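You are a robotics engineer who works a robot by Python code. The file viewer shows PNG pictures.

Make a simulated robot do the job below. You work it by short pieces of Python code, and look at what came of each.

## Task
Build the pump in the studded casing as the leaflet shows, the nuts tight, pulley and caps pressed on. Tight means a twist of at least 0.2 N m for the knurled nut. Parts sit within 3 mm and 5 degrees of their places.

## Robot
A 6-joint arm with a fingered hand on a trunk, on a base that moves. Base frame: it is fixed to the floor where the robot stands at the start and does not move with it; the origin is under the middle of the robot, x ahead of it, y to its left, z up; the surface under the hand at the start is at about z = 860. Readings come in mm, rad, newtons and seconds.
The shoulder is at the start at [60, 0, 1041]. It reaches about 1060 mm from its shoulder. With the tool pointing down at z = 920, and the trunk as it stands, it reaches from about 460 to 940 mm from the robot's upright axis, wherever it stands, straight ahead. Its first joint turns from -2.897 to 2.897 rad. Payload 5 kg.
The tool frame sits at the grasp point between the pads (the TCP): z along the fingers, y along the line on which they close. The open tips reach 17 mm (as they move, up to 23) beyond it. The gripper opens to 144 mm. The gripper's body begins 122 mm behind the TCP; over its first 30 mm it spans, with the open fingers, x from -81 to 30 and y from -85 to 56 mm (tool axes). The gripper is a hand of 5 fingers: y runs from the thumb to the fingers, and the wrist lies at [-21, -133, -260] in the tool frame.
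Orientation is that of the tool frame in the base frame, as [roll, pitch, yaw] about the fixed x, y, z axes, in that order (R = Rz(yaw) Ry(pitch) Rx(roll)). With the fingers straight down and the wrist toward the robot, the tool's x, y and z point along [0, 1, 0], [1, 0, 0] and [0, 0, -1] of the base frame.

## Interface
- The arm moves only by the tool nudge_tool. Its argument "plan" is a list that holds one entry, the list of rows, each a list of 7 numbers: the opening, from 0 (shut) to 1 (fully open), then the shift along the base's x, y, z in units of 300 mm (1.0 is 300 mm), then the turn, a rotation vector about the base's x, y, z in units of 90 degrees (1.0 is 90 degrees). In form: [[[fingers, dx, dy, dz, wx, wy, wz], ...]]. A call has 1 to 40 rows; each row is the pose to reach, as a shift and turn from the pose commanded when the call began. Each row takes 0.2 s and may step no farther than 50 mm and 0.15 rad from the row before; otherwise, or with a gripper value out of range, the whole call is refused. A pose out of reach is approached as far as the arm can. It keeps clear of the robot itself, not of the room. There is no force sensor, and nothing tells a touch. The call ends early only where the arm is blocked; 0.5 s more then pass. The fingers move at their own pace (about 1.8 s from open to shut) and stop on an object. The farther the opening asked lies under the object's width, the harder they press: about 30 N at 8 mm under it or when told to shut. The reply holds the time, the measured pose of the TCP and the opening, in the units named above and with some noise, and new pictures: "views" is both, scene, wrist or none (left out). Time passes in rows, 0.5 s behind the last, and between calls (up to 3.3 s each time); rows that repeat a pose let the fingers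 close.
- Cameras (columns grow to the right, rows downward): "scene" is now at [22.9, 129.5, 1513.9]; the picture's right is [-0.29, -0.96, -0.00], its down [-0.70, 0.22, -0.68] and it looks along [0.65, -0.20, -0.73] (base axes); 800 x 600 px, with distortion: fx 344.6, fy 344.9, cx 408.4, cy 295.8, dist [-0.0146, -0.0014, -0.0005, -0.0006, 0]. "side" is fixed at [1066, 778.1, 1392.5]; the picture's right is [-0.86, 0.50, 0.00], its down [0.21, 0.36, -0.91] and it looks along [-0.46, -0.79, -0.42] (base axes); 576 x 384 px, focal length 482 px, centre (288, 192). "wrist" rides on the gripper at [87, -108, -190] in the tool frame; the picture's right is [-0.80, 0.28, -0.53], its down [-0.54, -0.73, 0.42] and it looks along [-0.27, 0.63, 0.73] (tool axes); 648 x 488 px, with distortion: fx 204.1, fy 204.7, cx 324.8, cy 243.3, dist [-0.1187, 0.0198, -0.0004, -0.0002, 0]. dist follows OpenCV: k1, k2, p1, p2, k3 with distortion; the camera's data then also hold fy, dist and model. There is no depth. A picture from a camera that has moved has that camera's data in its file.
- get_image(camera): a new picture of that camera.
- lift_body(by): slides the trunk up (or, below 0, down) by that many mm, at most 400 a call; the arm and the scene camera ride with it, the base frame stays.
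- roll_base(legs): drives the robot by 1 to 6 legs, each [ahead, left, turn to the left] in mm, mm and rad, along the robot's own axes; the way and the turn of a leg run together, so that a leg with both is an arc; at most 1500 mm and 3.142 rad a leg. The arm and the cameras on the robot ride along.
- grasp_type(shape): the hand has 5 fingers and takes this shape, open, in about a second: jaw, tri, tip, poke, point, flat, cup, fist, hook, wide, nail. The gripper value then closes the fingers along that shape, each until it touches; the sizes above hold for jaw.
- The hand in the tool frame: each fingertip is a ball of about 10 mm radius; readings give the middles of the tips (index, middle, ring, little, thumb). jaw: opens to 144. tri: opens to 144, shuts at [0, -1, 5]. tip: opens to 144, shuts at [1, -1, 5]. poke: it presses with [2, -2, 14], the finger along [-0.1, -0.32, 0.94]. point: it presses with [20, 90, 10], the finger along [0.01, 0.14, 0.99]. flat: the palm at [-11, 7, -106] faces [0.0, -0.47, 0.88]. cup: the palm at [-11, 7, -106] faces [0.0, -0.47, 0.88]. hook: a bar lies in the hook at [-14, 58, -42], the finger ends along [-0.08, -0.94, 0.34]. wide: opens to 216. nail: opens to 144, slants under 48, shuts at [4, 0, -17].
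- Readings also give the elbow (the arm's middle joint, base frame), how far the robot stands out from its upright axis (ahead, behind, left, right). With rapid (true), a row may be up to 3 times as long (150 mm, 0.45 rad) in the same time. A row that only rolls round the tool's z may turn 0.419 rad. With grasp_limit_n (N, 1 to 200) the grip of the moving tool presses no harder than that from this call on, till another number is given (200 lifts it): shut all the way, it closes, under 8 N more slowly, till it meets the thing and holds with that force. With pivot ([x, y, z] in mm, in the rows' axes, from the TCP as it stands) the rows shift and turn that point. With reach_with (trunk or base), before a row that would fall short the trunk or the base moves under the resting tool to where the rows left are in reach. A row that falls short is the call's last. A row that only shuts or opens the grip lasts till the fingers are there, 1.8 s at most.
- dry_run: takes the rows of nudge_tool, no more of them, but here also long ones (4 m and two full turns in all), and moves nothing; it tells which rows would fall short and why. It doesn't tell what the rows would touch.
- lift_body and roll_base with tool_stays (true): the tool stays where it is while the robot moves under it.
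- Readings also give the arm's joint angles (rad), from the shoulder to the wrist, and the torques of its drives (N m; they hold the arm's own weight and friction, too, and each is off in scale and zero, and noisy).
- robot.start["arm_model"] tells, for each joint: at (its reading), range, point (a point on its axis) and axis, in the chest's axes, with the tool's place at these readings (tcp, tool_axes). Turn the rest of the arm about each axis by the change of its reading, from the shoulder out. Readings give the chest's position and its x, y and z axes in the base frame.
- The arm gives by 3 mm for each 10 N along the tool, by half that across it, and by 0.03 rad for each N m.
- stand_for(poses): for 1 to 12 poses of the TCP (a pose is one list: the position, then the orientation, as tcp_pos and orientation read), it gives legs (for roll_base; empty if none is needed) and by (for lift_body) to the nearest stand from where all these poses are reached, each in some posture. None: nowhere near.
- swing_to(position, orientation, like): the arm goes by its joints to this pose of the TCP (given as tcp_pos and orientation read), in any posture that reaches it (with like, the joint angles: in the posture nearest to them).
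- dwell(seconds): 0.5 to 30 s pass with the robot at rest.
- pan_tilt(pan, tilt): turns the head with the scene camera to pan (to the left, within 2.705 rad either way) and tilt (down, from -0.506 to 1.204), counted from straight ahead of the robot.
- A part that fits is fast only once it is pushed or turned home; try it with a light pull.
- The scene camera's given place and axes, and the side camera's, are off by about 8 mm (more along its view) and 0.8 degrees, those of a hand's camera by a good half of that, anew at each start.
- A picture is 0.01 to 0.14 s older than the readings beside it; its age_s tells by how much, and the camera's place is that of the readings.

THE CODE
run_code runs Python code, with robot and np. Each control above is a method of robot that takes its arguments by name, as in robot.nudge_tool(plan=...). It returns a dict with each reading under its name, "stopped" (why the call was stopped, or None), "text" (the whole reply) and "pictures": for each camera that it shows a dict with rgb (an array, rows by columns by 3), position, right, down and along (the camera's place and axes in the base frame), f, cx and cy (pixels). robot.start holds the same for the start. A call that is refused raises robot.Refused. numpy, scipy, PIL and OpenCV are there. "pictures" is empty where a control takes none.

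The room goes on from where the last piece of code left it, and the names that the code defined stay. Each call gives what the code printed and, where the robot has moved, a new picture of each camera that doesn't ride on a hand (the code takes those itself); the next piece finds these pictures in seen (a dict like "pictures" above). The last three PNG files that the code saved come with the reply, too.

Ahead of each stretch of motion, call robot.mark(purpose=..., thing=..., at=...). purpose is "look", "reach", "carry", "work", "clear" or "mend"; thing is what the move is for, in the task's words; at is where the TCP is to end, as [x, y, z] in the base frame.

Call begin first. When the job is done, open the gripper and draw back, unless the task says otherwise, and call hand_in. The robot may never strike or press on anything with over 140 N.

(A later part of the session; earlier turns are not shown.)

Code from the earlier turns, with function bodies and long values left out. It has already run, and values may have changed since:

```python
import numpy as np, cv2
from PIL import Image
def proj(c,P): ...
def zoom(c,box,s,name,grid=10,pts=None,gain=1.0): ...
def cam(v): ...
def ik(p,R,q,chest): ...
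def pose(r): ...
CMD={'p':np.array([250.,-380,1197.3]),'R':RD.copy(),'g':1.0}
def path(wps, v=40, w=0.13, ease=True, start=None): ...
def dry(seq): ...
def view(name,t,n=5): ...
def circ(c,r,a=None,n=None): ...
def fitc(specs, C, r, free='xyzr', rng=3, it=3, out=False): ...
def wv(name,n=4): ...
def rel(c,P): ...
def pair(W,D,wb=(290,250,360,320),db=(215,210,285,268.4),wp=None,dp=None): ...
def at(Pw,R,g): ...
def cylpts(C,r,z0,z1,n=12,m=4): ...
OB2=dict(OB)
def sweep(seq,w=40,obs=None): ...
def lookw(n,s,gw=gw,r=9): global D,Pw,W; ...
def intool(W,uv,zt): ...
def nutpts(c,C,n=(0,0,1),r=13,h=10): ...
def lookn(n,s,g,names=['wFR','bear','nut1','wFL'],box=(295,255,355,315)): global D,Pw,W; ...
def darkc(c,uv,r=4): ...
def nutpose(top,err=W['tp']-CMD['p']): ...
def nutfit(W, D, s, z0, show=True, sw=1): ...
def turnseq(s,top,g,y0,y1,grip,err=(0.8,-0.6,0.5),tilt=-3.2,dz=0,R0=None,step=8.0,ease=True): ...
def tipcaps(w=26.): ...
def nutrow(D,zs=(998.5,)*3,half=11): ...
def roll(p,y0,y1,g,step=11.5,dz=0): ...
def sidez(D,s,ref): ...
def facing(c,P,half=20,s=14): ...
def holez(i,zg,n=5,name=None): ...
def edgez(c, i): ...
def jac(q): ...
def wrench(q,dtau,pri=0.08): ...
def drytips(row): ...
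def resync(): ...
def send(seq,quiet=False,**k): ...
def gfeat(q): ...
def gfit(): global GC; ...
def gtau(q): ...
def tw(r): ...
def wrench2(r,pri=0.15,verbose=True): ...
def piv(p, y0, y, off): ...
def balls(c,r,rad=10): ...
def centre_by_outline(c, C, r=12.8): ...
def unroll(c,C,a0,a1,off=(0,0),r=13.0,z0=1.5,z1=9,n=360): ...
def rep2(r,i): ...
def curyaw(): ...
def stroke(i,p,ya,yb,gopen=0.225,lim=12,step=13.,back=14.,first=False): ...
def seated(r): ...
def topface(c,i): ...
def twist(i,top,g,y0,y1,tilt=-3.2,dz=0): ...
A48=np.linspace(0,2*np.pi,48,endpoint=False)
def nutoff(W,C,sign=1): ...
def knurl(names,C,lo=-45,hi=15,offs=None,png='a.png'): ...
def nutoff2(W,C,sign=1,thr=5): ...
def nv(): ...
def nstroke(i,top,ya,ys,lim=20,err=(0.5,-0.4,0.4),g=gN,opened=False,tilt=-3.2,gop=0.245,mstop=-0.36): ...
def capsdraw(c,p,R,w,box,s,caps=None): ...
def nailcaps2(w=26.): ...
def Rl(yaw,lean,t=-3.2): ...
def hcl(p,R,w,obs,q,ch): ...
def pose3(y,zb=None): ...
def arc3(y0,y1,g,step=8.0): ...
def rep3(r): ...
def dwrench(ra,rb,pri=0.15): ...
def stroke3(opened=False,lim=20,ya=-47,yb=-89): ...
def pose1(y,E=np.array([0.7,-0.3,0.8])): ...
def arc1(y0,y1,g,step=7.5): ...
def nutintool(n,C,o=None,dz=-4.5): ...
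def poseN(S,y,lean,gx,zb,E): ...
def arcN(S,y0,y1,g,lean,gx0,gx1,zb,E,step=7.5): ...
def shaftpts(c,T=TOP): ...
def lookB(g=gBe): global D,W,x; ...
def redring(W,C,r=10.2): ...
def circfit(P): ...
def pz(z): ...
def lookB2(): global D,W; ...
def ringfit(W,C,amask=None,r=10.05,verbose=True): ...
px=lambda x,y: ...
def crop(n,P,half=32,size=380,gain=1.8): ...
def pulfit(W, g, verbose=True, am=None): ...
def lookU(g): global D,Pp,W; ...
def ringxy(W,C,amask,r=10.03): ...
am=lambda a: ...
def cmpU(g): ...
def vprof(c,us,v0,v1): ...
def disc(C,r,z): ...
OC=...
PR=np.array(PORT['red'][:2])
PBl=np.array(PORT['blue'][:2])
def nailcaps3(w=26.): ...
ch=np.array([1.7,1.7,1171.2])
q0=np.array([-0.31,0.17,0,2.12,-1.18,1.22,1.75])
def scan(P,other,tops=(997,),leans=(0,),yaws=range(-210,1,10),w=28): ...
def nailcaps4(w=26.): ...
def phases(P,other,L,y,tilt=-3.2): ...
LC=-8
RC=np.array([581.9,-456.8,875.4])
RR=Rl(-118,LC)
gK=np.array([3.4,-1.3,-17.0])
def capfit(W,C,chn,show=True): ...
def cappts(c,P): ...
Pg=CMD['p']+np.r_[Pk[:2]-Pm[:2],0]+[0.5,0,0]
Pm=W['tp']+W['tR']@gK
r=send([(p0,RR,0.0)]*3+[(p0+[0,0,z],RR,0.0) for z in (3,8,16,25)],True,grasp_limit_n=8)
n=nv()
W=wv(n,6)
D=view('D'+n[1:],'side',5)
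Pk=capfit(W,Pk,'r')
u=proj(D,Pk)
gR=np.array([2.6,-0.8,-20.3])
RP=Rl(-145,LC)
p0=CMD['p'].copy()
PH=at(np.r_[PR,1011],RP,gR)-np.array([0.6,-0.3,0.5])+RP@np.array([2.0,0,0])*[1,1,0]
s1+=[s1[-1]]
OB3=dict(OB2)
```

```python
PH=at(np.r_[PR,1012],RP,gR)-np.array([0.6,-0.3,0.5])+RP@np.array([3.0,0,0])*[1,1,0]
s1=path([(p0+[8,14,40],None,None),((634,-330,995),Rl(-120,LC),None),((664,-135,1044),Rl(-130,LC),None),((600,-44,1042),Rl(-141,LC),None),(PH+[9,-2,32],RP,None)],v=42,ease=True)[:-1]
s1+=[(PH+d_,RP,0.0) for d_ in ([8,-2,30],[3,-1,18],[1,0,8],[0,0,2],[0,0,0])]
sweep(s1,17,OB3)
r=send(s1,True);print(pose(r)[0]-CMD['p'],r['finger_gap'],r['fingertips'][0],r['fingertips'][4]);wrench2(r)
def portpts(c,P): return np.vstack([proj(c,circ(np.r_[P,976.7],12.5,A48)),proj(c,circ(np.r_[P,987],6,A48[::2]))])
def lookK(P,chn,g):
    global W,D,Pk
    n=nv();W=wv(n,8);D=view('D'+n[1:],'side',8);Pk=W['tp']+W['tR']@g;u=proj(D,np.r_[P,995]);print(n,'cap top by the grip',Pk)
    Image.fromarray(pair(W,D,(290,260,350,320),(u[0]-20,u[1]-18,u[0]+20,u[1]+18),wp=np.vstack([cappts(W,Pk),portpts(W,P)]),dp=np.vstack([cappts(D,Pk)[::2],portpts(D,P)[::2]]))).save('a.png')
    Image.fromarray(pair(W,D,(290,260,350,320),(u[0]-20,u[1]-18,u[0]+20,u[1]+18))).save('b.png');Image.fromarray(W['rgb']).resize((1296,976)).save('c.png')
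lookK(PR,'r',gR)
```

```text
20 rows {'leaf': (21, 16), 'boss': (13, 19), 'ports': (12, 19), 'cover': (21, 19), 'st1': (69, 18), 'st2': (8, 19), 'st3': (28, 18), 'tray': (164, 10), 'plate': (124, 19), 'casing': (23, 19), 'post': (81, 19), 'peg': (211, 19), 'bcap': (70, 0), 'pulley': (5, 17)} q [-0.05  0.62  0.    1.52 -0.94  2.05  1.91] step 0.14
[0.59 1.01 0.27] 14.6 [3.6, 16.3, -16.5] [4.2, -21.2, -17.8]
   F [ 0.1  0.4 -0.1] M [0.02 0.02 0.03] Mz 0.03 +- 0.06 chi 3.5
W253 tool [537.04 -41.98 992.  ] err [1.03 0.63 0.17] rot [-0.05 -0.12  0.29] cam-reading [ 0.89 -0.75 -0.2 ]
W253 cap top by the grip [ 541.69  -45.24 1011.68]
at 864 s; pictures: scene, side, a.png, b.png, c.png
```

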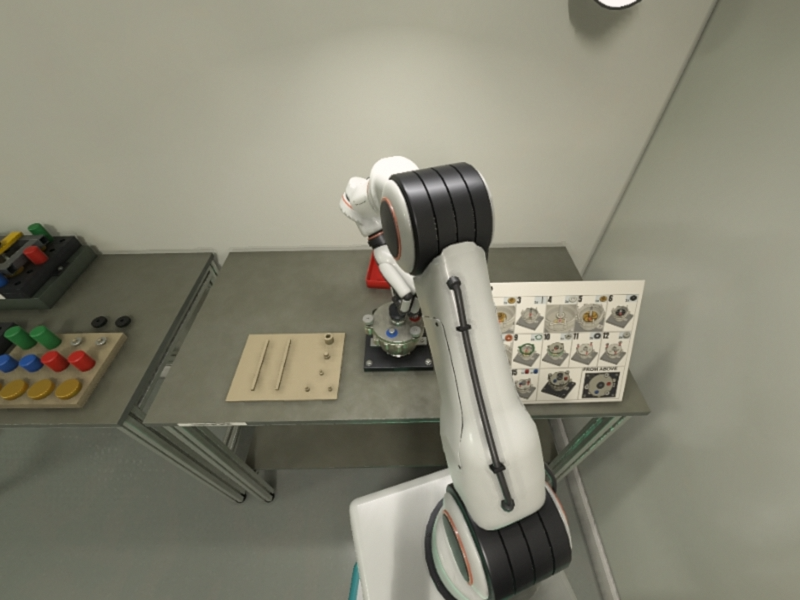

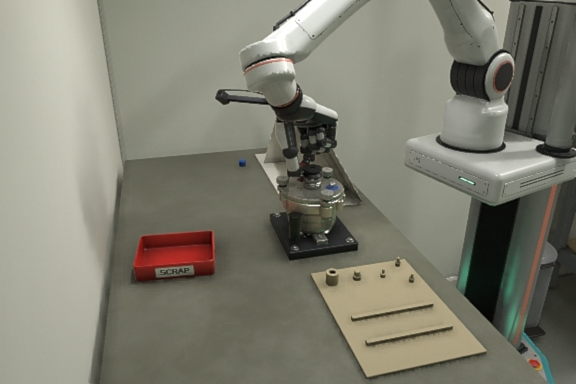

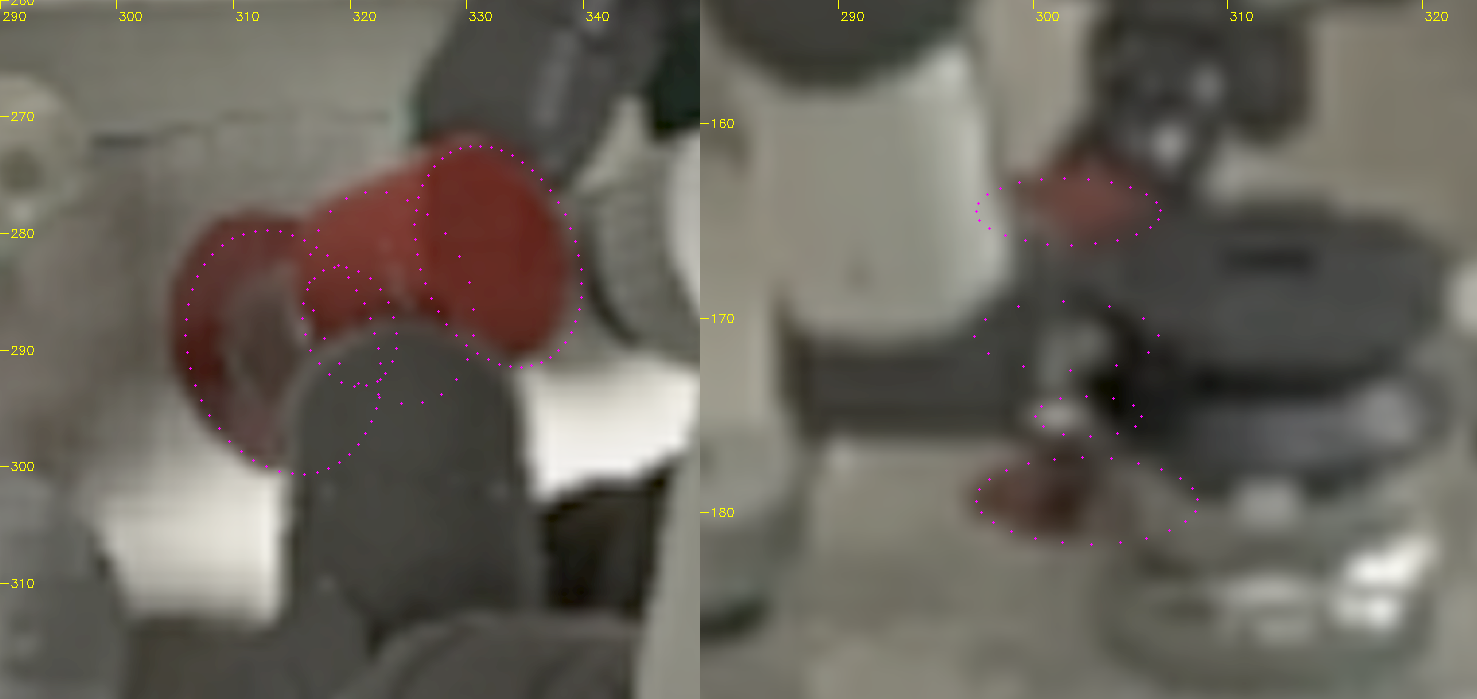

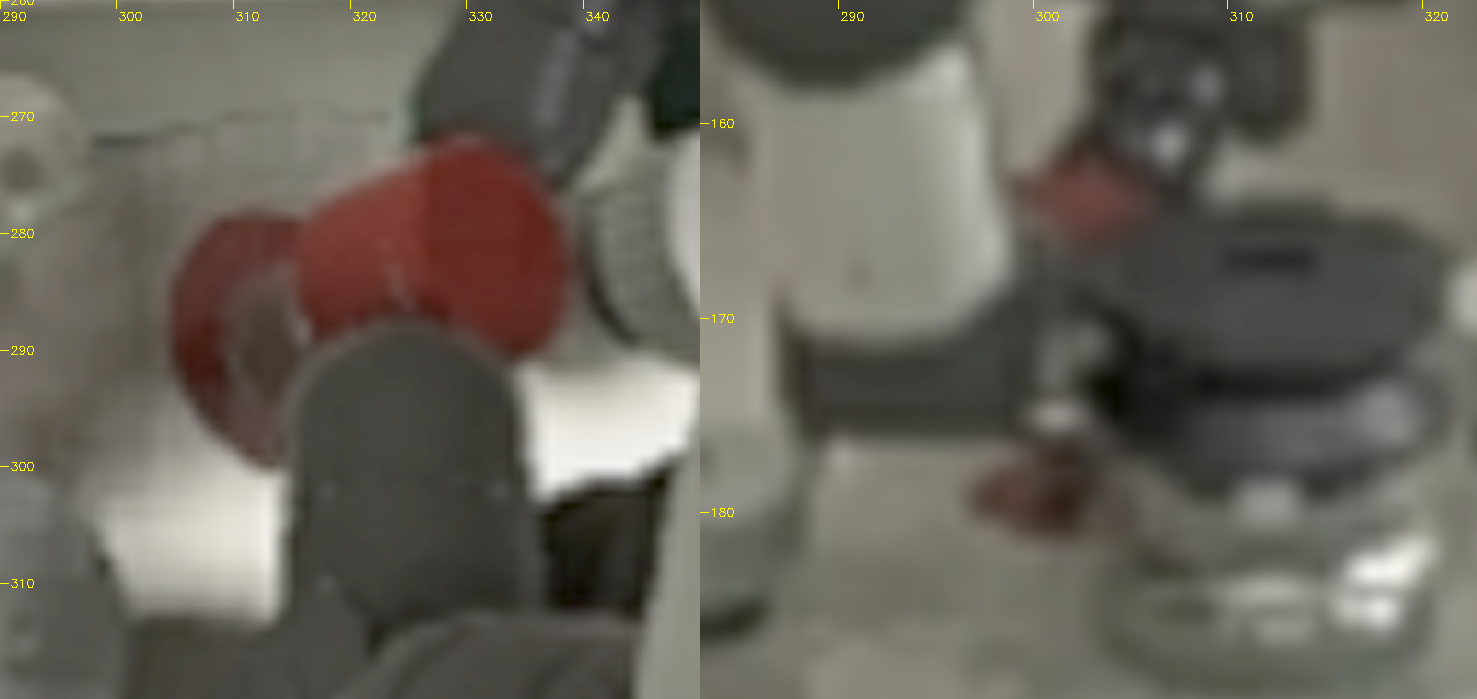

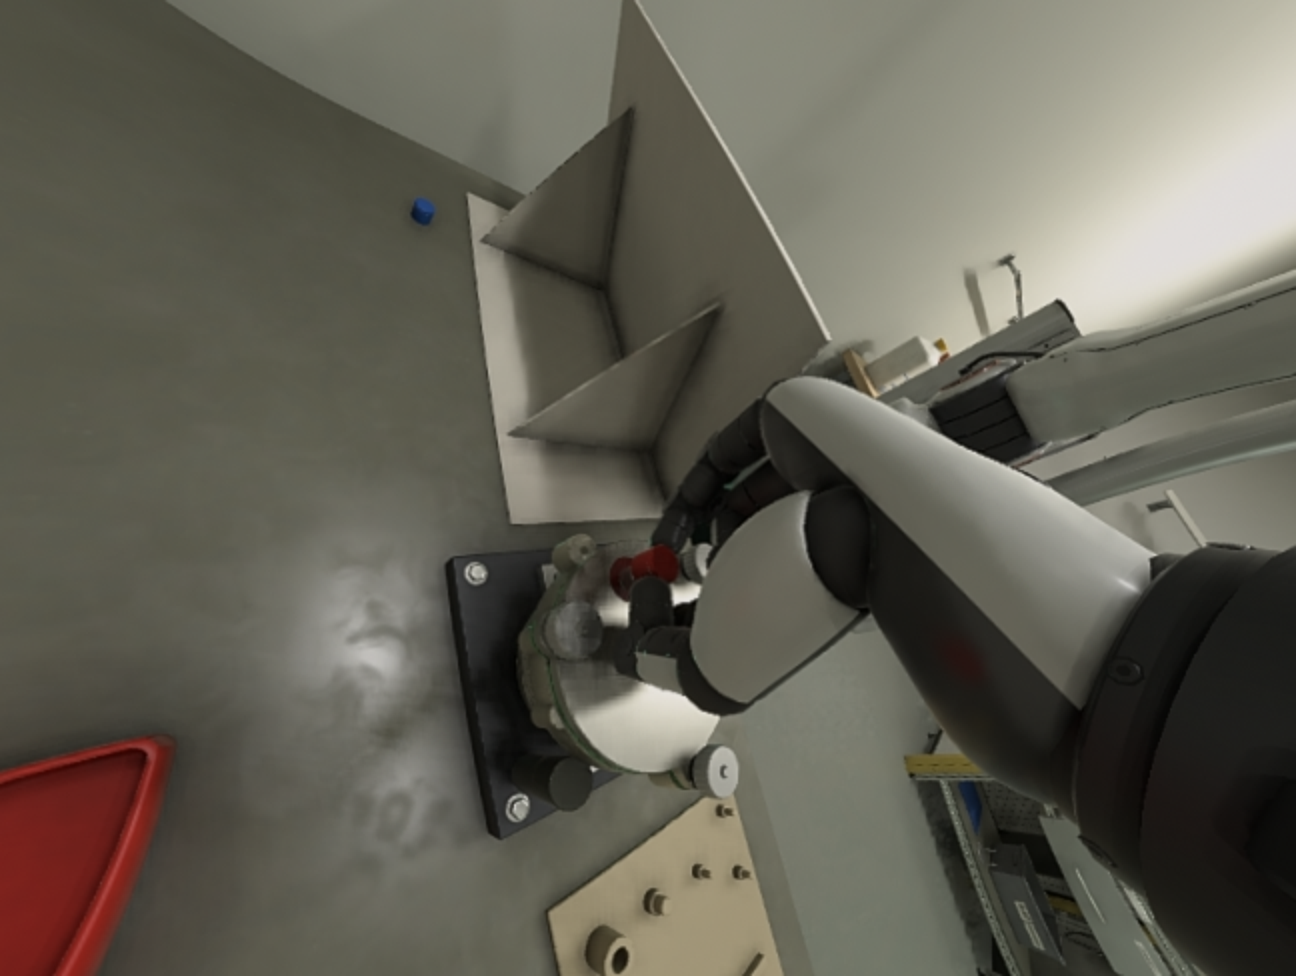

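```python
W4=cam('W234');xr4=fitc([(W4,-1,'r',(0,360))],np.r_[PR,976.7],13,free='xyr',rng=2);xb4=fitc([(W4,-1,'b',(0,360))],np.r_[PBl,976.7],13,free='xyr',rng=2)
for n in ('W160','W146','W139'):
    fitc([(cam(n),-1,'r',(0,360))],np.r_[PR,976.7],13,free='xyr',rng=2);fitc([(cam(n),-1,'b',(0,360))],np.r_[PBl,976.7],13,free='xyr',rng=2)
def capring(W,Pk,P,chn,rr=13.3,ar=(-100,40),show='a.png'):
    v=W['position']-Pk;az=np.degrees(np.arctan2(v[1],v[0]))
    xr=fitc([(W,-1,chn,(az+ar[0],az+ar[1]))],np.r_[P,976.7],rr,free='xy',rng=2.5)
    xt=fitc([(W,-1,chn,(az+125,az+265))],Pk-[0,0,0.6],10.4,free='xy',rng=2)
    return xr,xt,az
xr,xt,az=capring(W,Pk,PR,'r');print('az',az,'cap top - port',xt[:2]-xr[:2])
Pt=np.r_[xt[:2],Pk[2]]
zoom(W,(300,265,345,305),20,'a.png',gain=1.5,pts=np.vstack([proj(W,circ(Pt-[0,0,0.6],10.4,A48)),proj(W,circ(Pt-[0,0,15],10.4,A48)),proj(W,circ(xr[:3],13.3,A48)),proj(W,circ(np.r_[xr[:2],976.7],6,A48[::2])),proj(W,circ(np.r_[xr[:2],987],6,A48[::2]))]))
W1=cam('W251');P1_=np.array([581.63,-456.59,875.4]);v=W1['position']-P1_;a1=np.degrees(np.arctan2(v[1],v[0]));fitc([(W1,-1,'r',(a1+125,a1+265))],P1_-[0,0,0.6],10.4,free='xy',rng=2);fitc([(W1,-1,'r',(a1-85,a1+60))],P1_-[0,0,15],10.4,free='xy',rng=2)
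W1=cam('W252');P1_=np.array([580.22,-457.41,899.9]);fitc([(W1,-1,'r',(a1+125,a1+265))],P1_-[0,0,0.6],10.4,free='xy',rng=2);fitc([(W1,-1,'r',(a1-85,a1+20))],P1_-[0,0,15],10.4,free='xy',rng=2)
print(a1)
```

```text
circle [538.74 -44.94 976.7   13.82] n [68] res 0.1
circle [508.57  22.4  976.7   13.61] n [54] res 0.1
circle [539.71 -43.64 976.7   13.8 ] n [90] res 0.1
circle [509.56  23.78 976.7   13.76] n [90] res 0.1
circle [540.3  -43.59 976.7   13.74] n [90] res 0.09
circle [509.6   23.71 976.7   13.84] n [89] res 0.19
circle [540.26 -43.52 976.7   13.95] n [41] res 0.07
circle [509.89  23.2  976.7   13.78] n [90] res 0.1
circle [539.92 -45.15 976.7   13.3 ] n [35] res 0.18
circle [ 542.17  -46.13 1011.08   10.4 ] n [35] res 0.11
az -7.305301622133276 cap top - port [ 2.25 -0.99]
circle [ 581.64 -456.56  874.8    10.4 ] n [36] res 0.1
circle [ 581.7 -456.4  860.4   10.4] n [36] res 0.09
circle [ 580.33 -457.37  899.3    10.4 ] n [36] res 0.1
circle [ 581.21 -457.19  884.9    10.4 ] n [27] res 0.1
19.650988578384872
at 864 s; pictures: a.png
```

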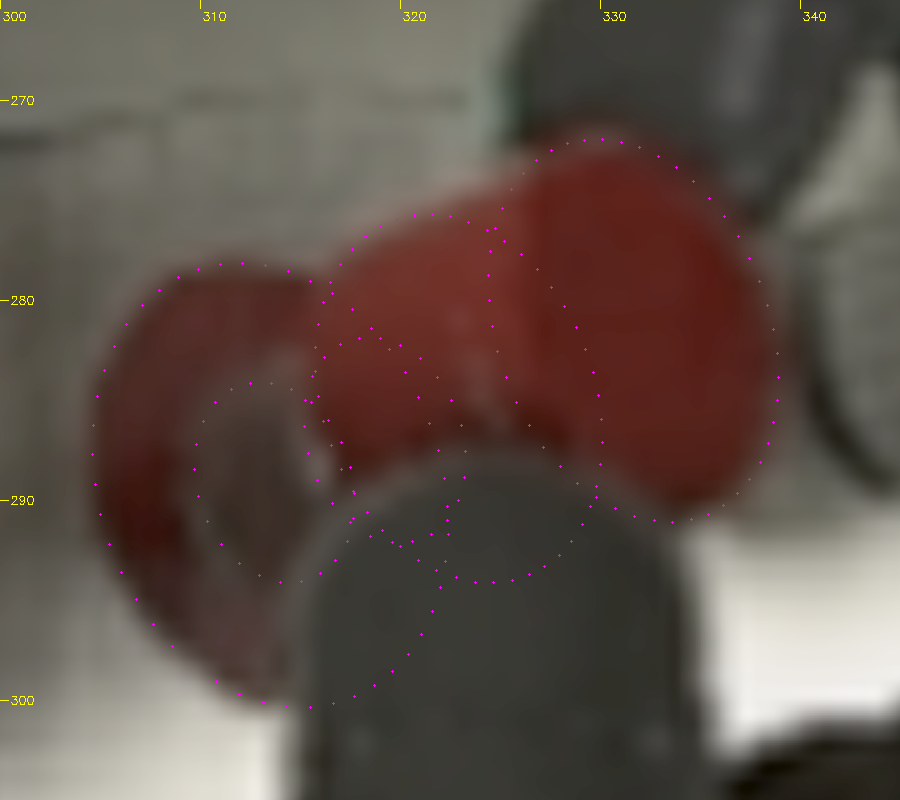

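```python
xr,xt,az=capring(W,Pk,PR,'r',13.8);d=np.r_[xr[:2]-xt[:2],0];print(d,rel(W,np.r_[xt[:2],Pk[2]]))
p1=CMD['p']+d+[0,0,-7]
r=send([(CMD['p']+d*0.5+[0,0,-2.5],RP,0.0),(CMD['p']+d+[0,0,-5],RP,0.0),(p1,RP,0.0)],True);print(pose(r)[0]-CMD['p'],r['finger_gap']);wrench2(r)
def chk(P,chn,g):
    global xr,xt
    lookK(P,chn,g);xr,xt,az=capring(W,Pk,P,chn,13.8,ar=(-70,40));print('cap top - port',(xt[:2]-xr[:2]).round(2),'in tool',rel(W,np.r_[xt[:2],Pk[2]]).round(1))
    Pt=np.r_[xt[:2],Pk[2]]
    zoom(W,(300,265,345,305),20,'c.png',gain=1.5,pts=np.vstack([proj(W,circ(Pt-[0,0,0.6],10.4,A48)),proj(W,circ(Pt-[0,0,15],10.4,A48)),proj(W,circ(xr[:3],13.8,A48)),proj(W,circ(np.r_[xr[:2],976.7],6,A48[::2]))]))
chk(PR,'r',gR)
```

```text
circle [539.72 -44.66 976.7   13.8 ] n [35] res 0.1
circle [ 542.17  -46.13 1011.08   10.4 ] n [35] res 0.11
[-2.45  1.47  0.  ] [  3.59  -0.67 -20.43]
[0.54 1.03 0.77] 14.8
   F [0.1 0.6 0.4] M [-0.02  0.07  0.05] Mz 0.05 +- 0.06 chi 3.5
W254 tool [534.32 -40.71 985.95] err [0.76 0.43 1.11] rot [-0.15 -0.05  0.19] cam-reading [ 0.43 -1.21  0.69]
W254 cap top by the grip [ 538.98  -43.95 1005.63]
circle [538.42 -44.41 976.7   13.8 ] n [28] res 0.1
circle [ 539.47  -44.99 1005.03   10.4 ] n [35] res 0.1
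cap top - port [ 1.05 -0.58] in tool [  3.7  -0.6 -20.4]
at 865 s; pictures: scene, side, a.png, b.png, c.png
```

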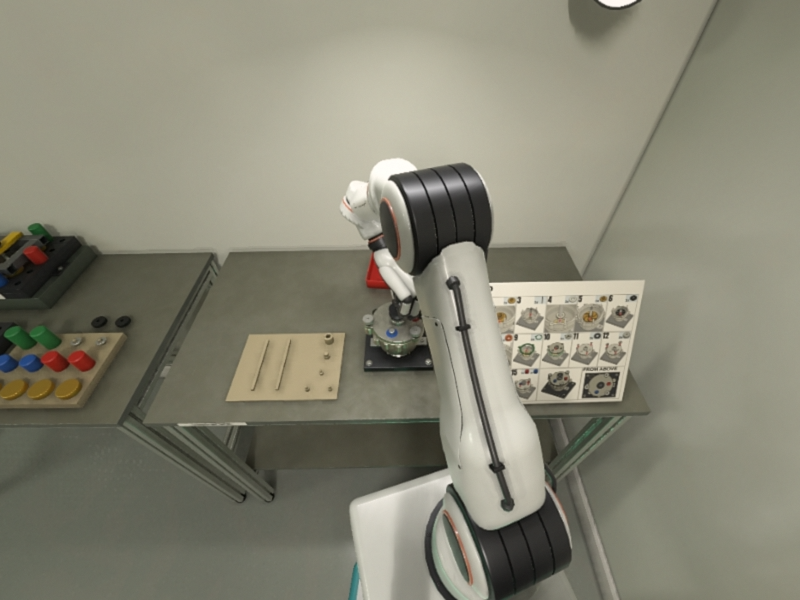

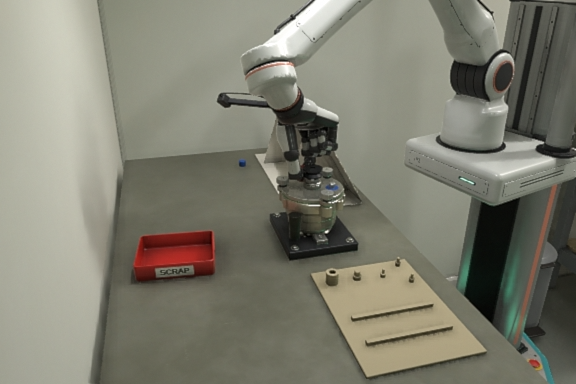

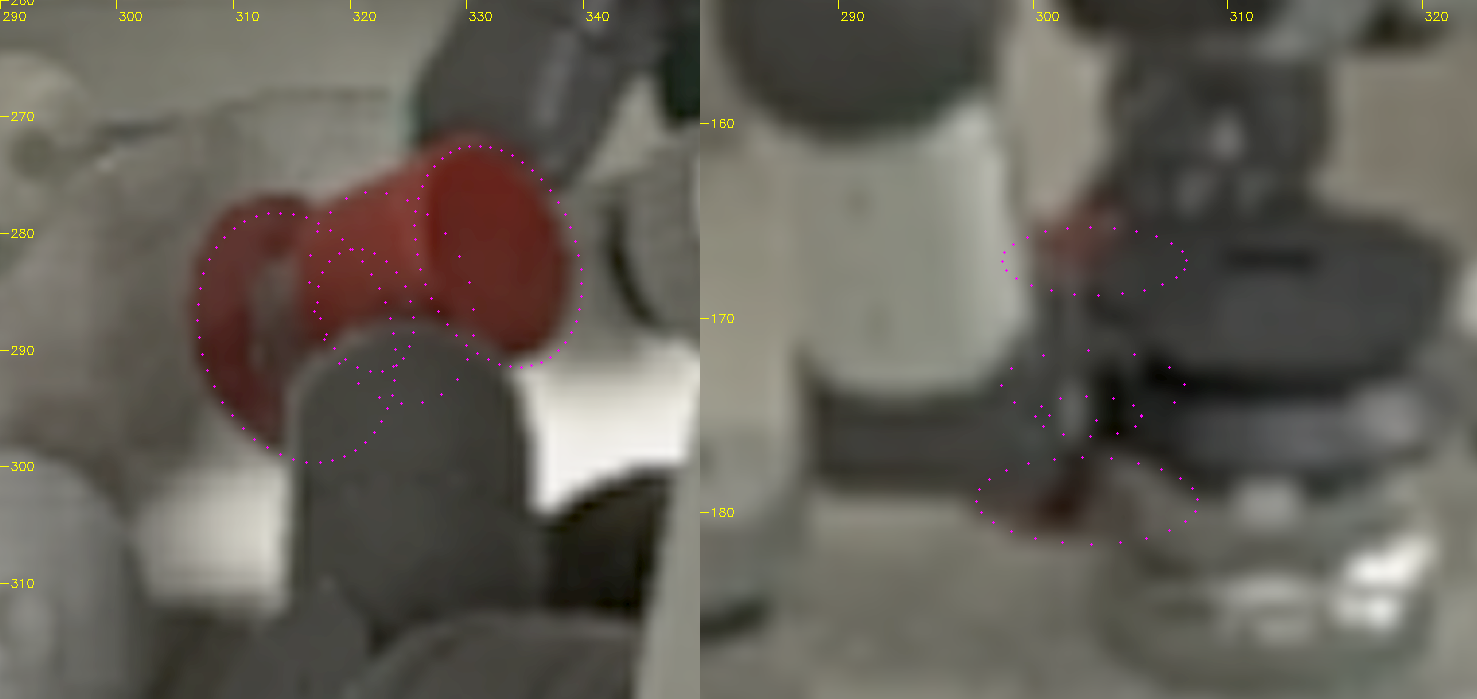

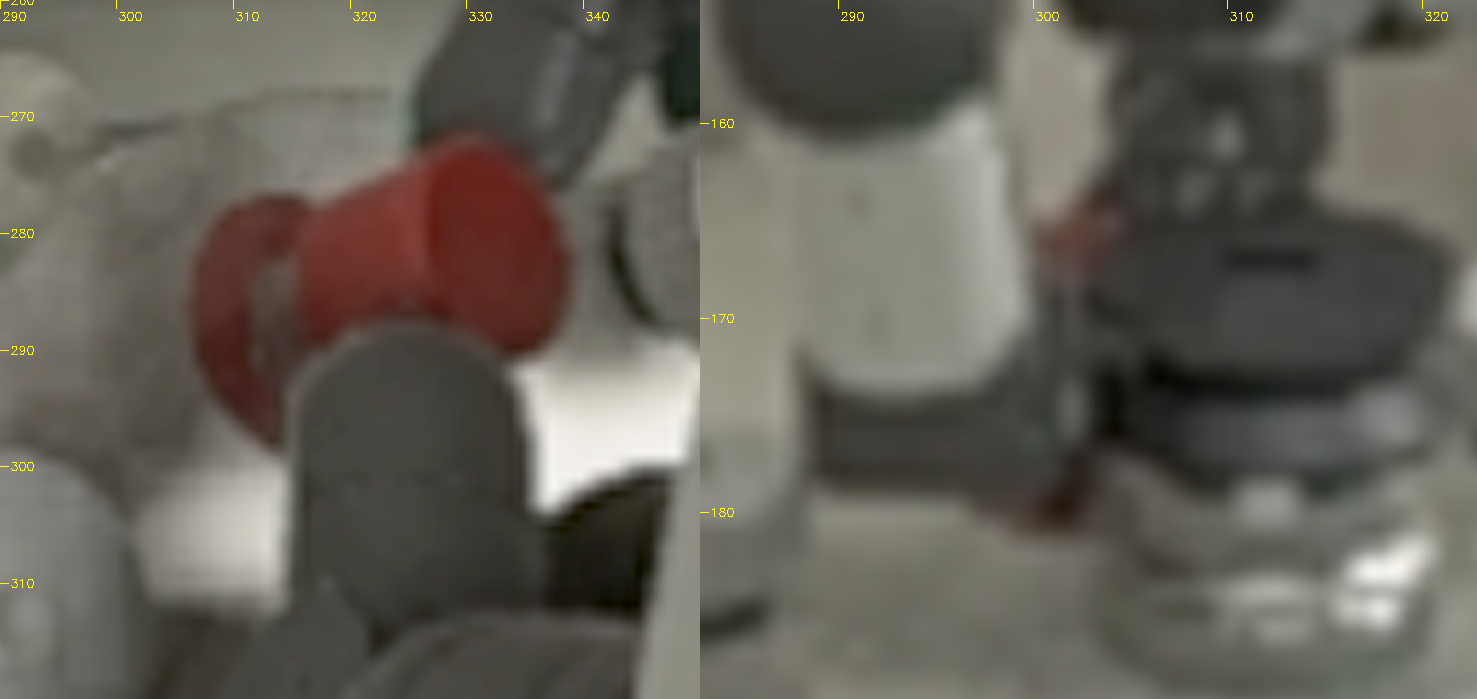

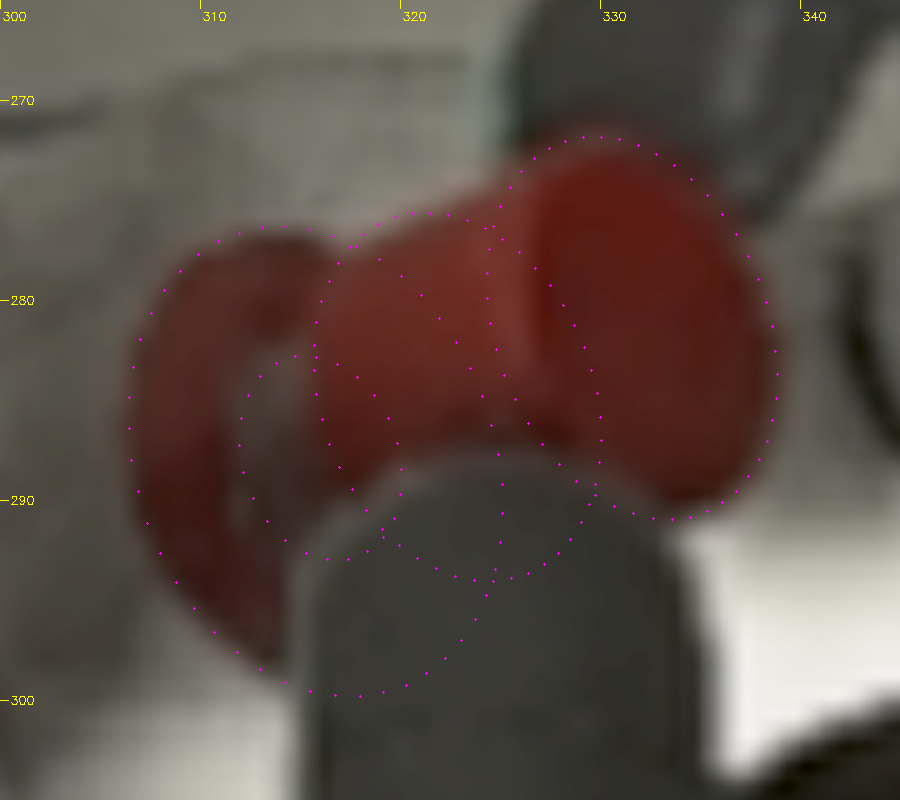

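```python
p1=CMD['p']+[-0.6,0.4,0]
r=send([(p1+[0,0,-z],RP,0.0) for z in (1,3,5,7,9,10.5)],True);print(pose(r)[0],pose(r)[0]-CMD['p'],r['finger_gap'],r['fingertips'][0],r['fingertips'][4]);wrench2(r)
chk(PR,'r',gR)
```

```text
[532.9 -41.9 976.4] [-0.06 -1.17  2.07] 9.9 [5.3, 13.2, -16.6] [3.7, -18.6, -18.2]
   F [ 0.8  2.1 -3.4] M [ 0.02  0.   -0.02] Mz -0.02 +- 0.06 chi 1.9
W255 tool [534.2  -41.7  975.51] err [ 1.24 -0.97  1.17] rot [-0.07 -0.15  0.23] cam-reading [ 2.59  0.41 -1.78]
W255 cap top by the grip [538.83 -44.96 995.19]
circle [539.69 -45.12 976.7   13.8 ] n [23] res 0.11
circle [533.29 -45.81 994.59  10.4 ] n [28] res 0.16
cap top - port [-6.4  -0.69] in tool [  0.1   4.2 -19.7]
at 874 s; pictures: scene, side, a.png, b.png, c.png
```

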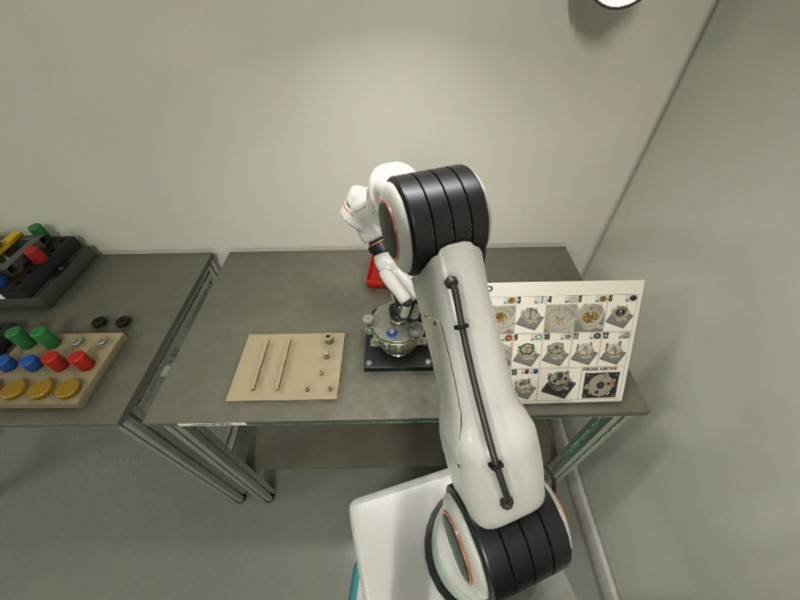

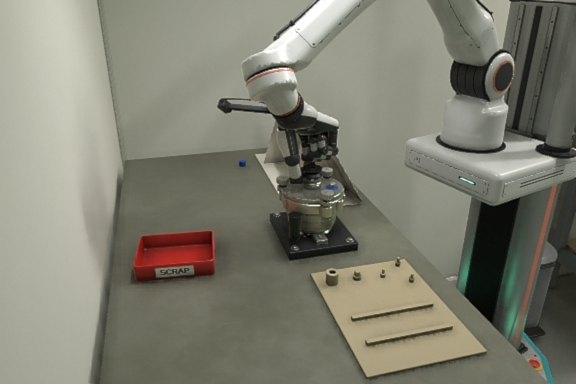

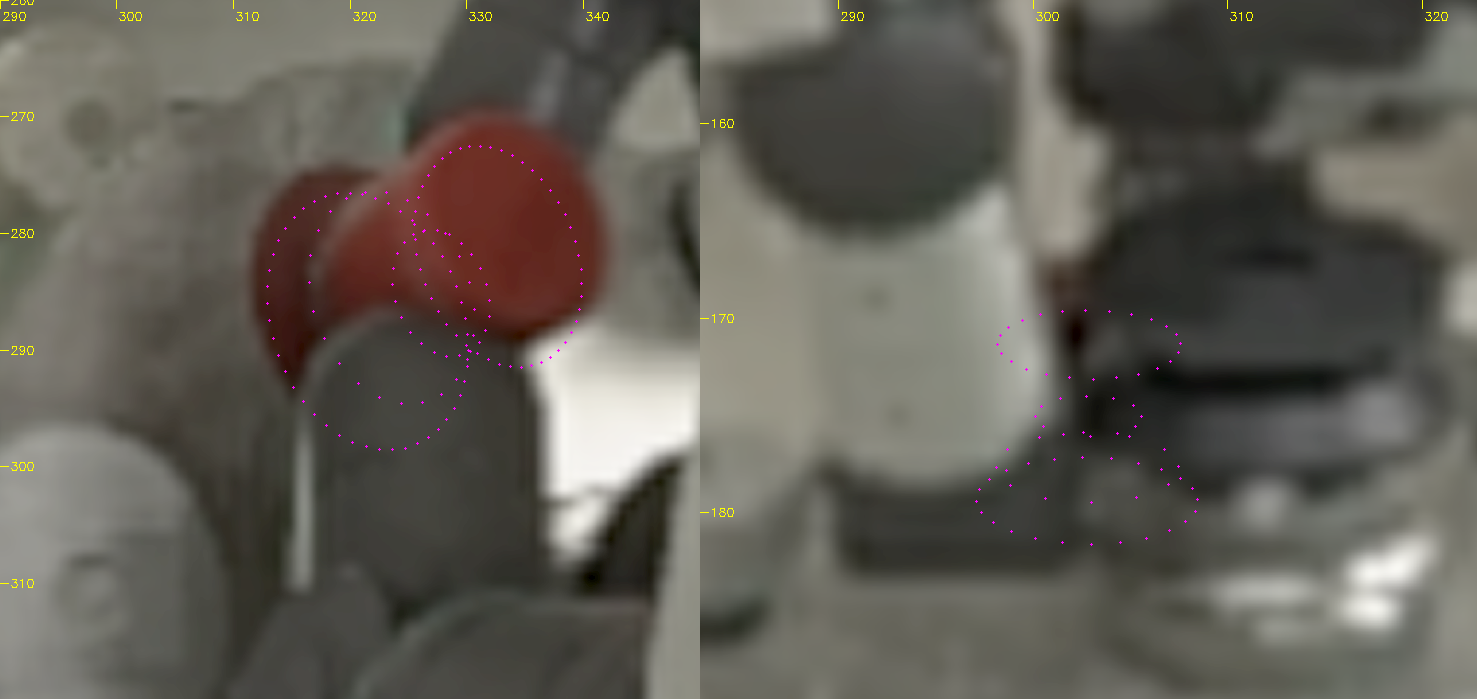

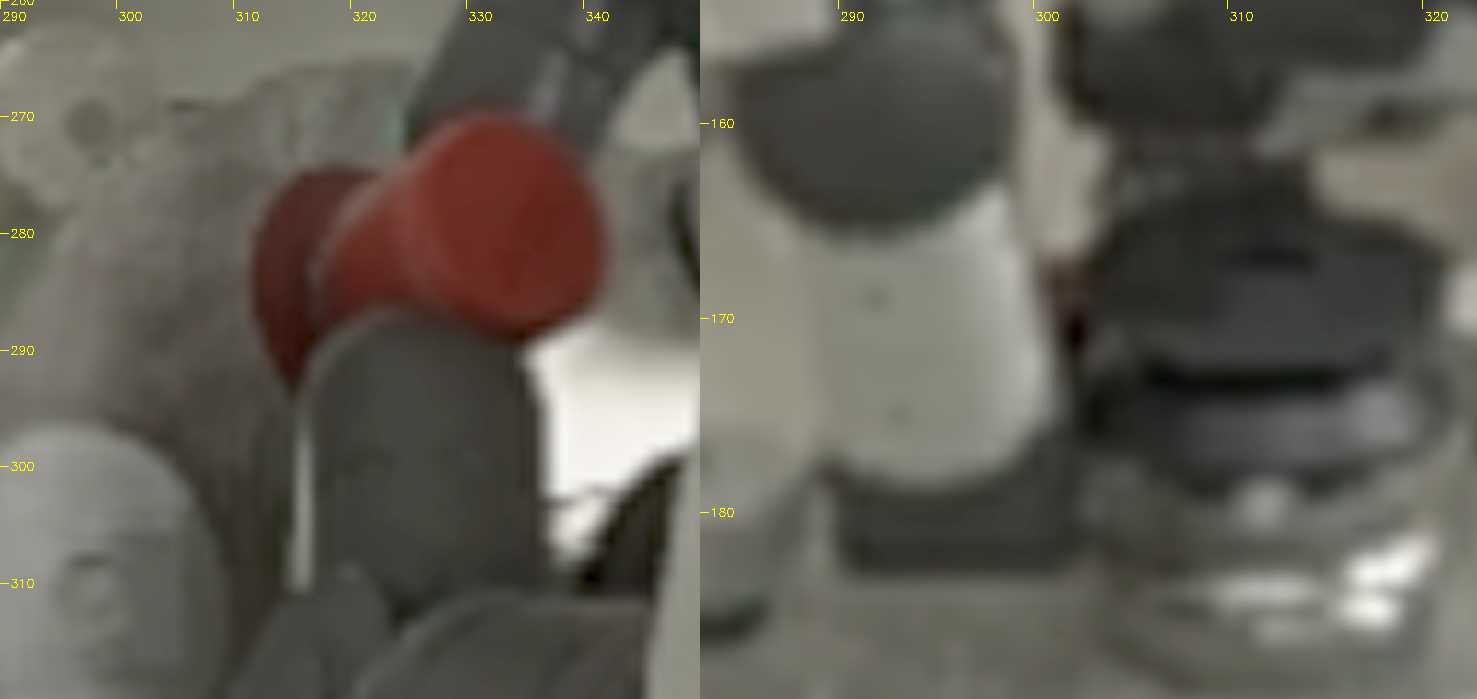

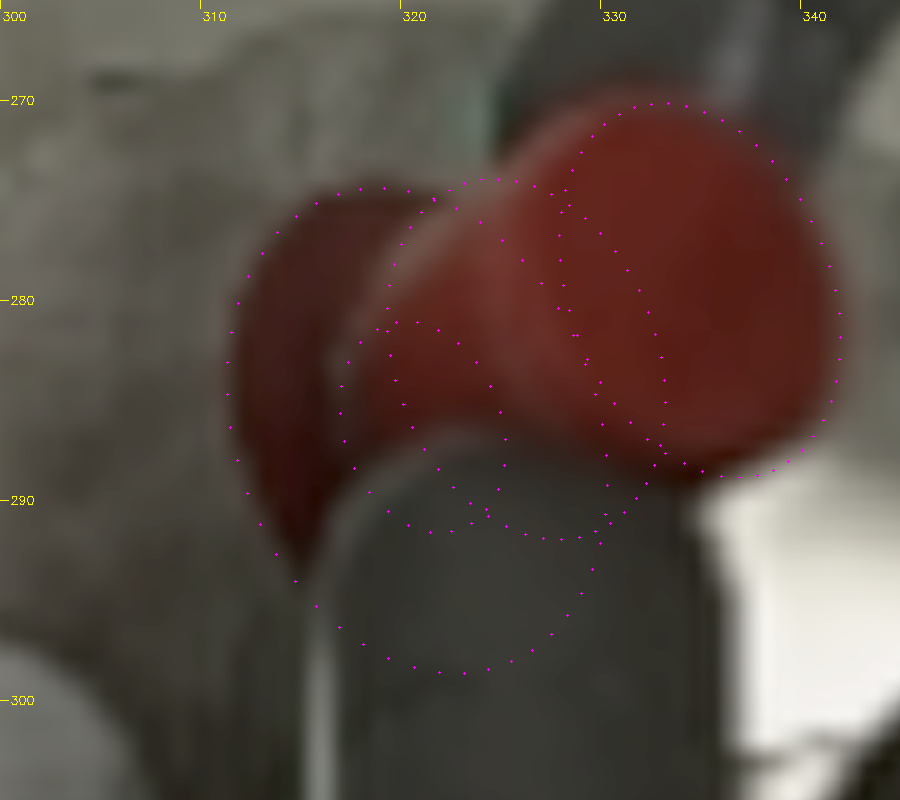

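```python
zoom(W,(305,262,348,300),24,'a.png',gain=1.7,grid=5)
S=view('S255','scene',6);u=proj(S,np.r_[PR,990]);zoom(S,(u[0]-22,u[1]-22,u[0]+22,u[1]+18),20,'b.png',gain=1.4,pts=portpts(S,PR))
```

```text
at 880 s; pictures: a.png, b.png
```

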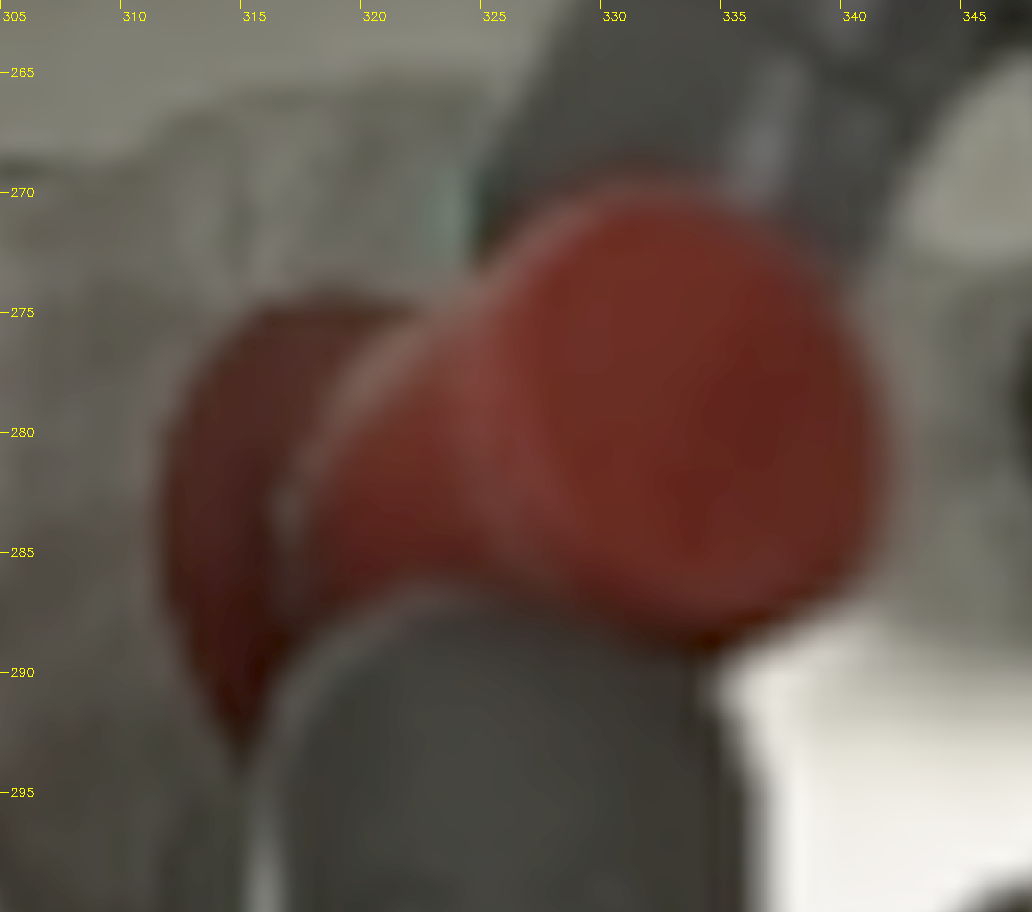

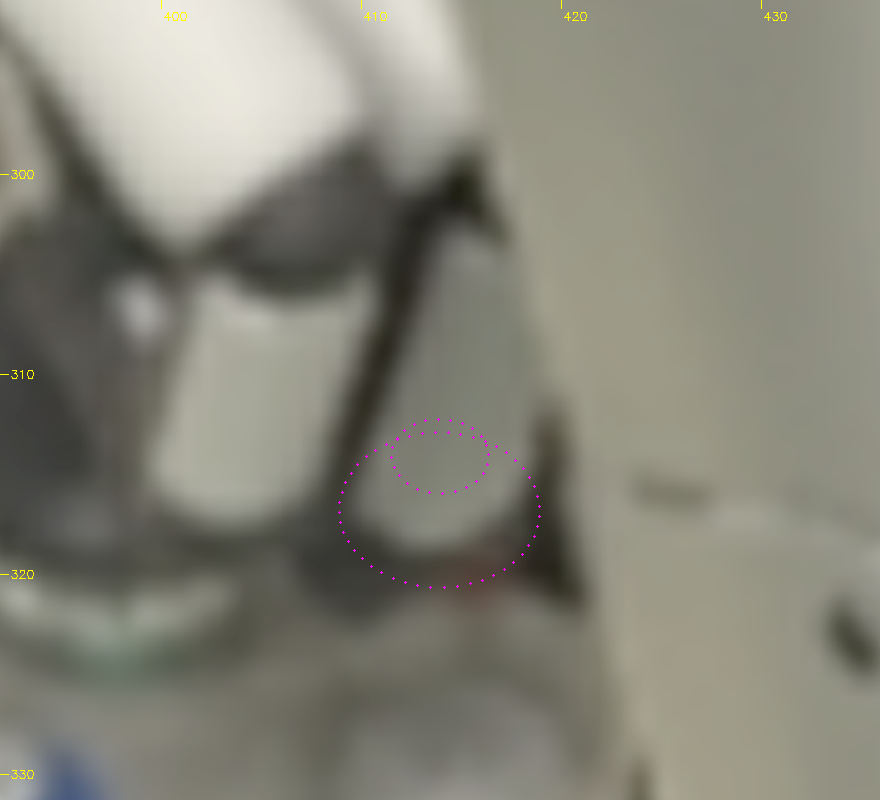

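```python
n0=nv();W0=wv(n0,4)
robot.mark(purpose='mend',thing='red cap: right it on its port',at=[float(x) for x in CMD['p']])
ex=RP[:,0]*[1,1,0];ex/=np.linalg.norm(ex);ey=RP[:,1]*[1,1,0];ey/=np.linalg.norm(ey)
p1=CMD['p']+[0,0,1.2]
r=send([(p1-ex*0.7+ey*0.4,RP,0.0),(p1-ex*1.6+ey*0.7,RP,0.0)],True,grasp_limit_n=4);print(pose(r)[0],pose(r)[0]-CMD['p'],r['finger_gap'],r['fingertips'][0],r['fingertips'][4]);wrench2(r)
n=nv();W=wv(n,5);D=view('D'+n[1:],'side',5)
Image.fromarray(np.hstack([zoom(c_,(303,260,350,305),15,None,gain=1.6) for c_ in (W0,W)])).save('a.png')
```

```text
W256 tool [533.36 -41.29 976.61] err [ 0.4  -0.56  2.27] rot [-0.13 -0.14  0.19] cam-reading [0.92 1.22 0.41]
[532.5 -39.1 978.2] [1.03 0.73 2.67] 7.2 [5.3, 10.7, -17.0] [2.7, -16.5, -19.2]
   F [ 0.5 -0.4 -6.7] M [ 0.05 -0.02  0.11] Mz 0.11 +- 0.06 chi 2.0
W257 tool [532.34 -39.35 977.93] err [0.87 0.48 2.4 ] rot [-0.08 -0.14  0.01] cam-reading [-0.33 -0.5  -0.54]
at 891 s; pictures: scene, side, a.png
```

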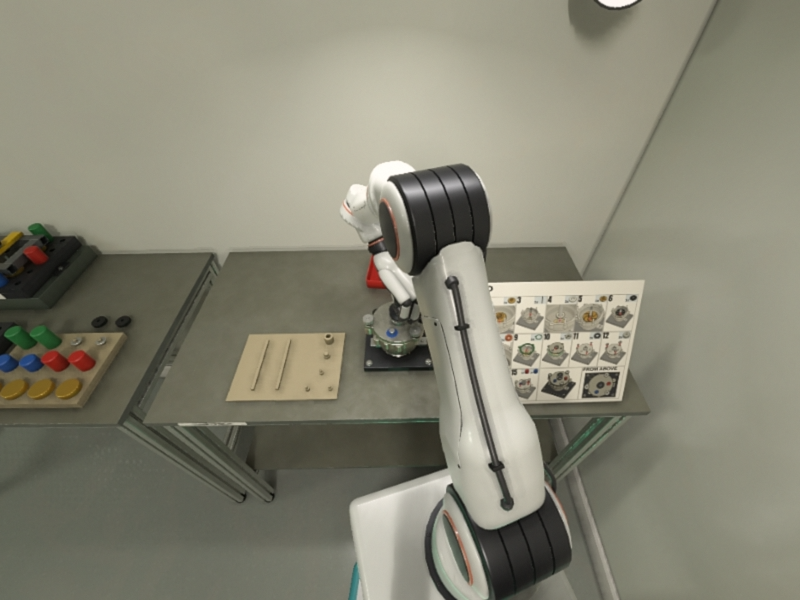

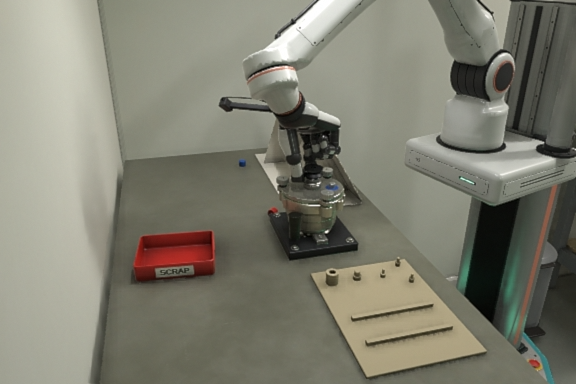

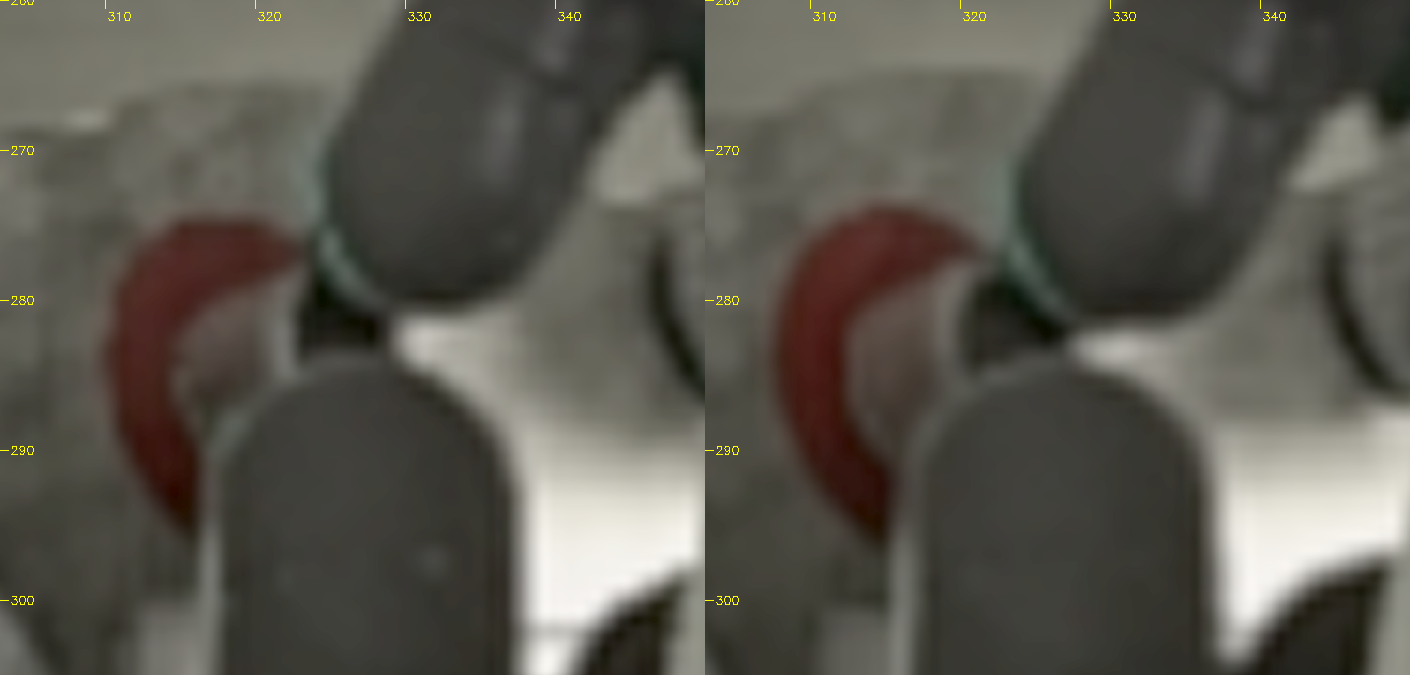

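```python
import inspect
n=nv();W=wv(n,8);D=view('D'+n[1:],'side',8);S=view('S'+n[1:],'scene',8)
Image.fromarray(W['rgb']).resize((1296,976),Image.BICUBIC).save('a.png')
zoom(D,(220,130,340,240),9,'b.png',gain=1.4)
u=proj(S,np.array([580,-40,900.]));print(u)
zoom(S,(u[0]-80,u[1]-70,u[0]+80,u[1]+70),7,'c.png',gain=1.4)
```

```text
W258 tool [532.23 -39.24 978.08] err [0.76 0.59 2.55] rot [-0.08 -0.12 -0.02] cam-reading [-0.54 -0.28 -0.23]
[407.94 323.98]
at 906 s; pictures: a.png, b.png, c.png
```

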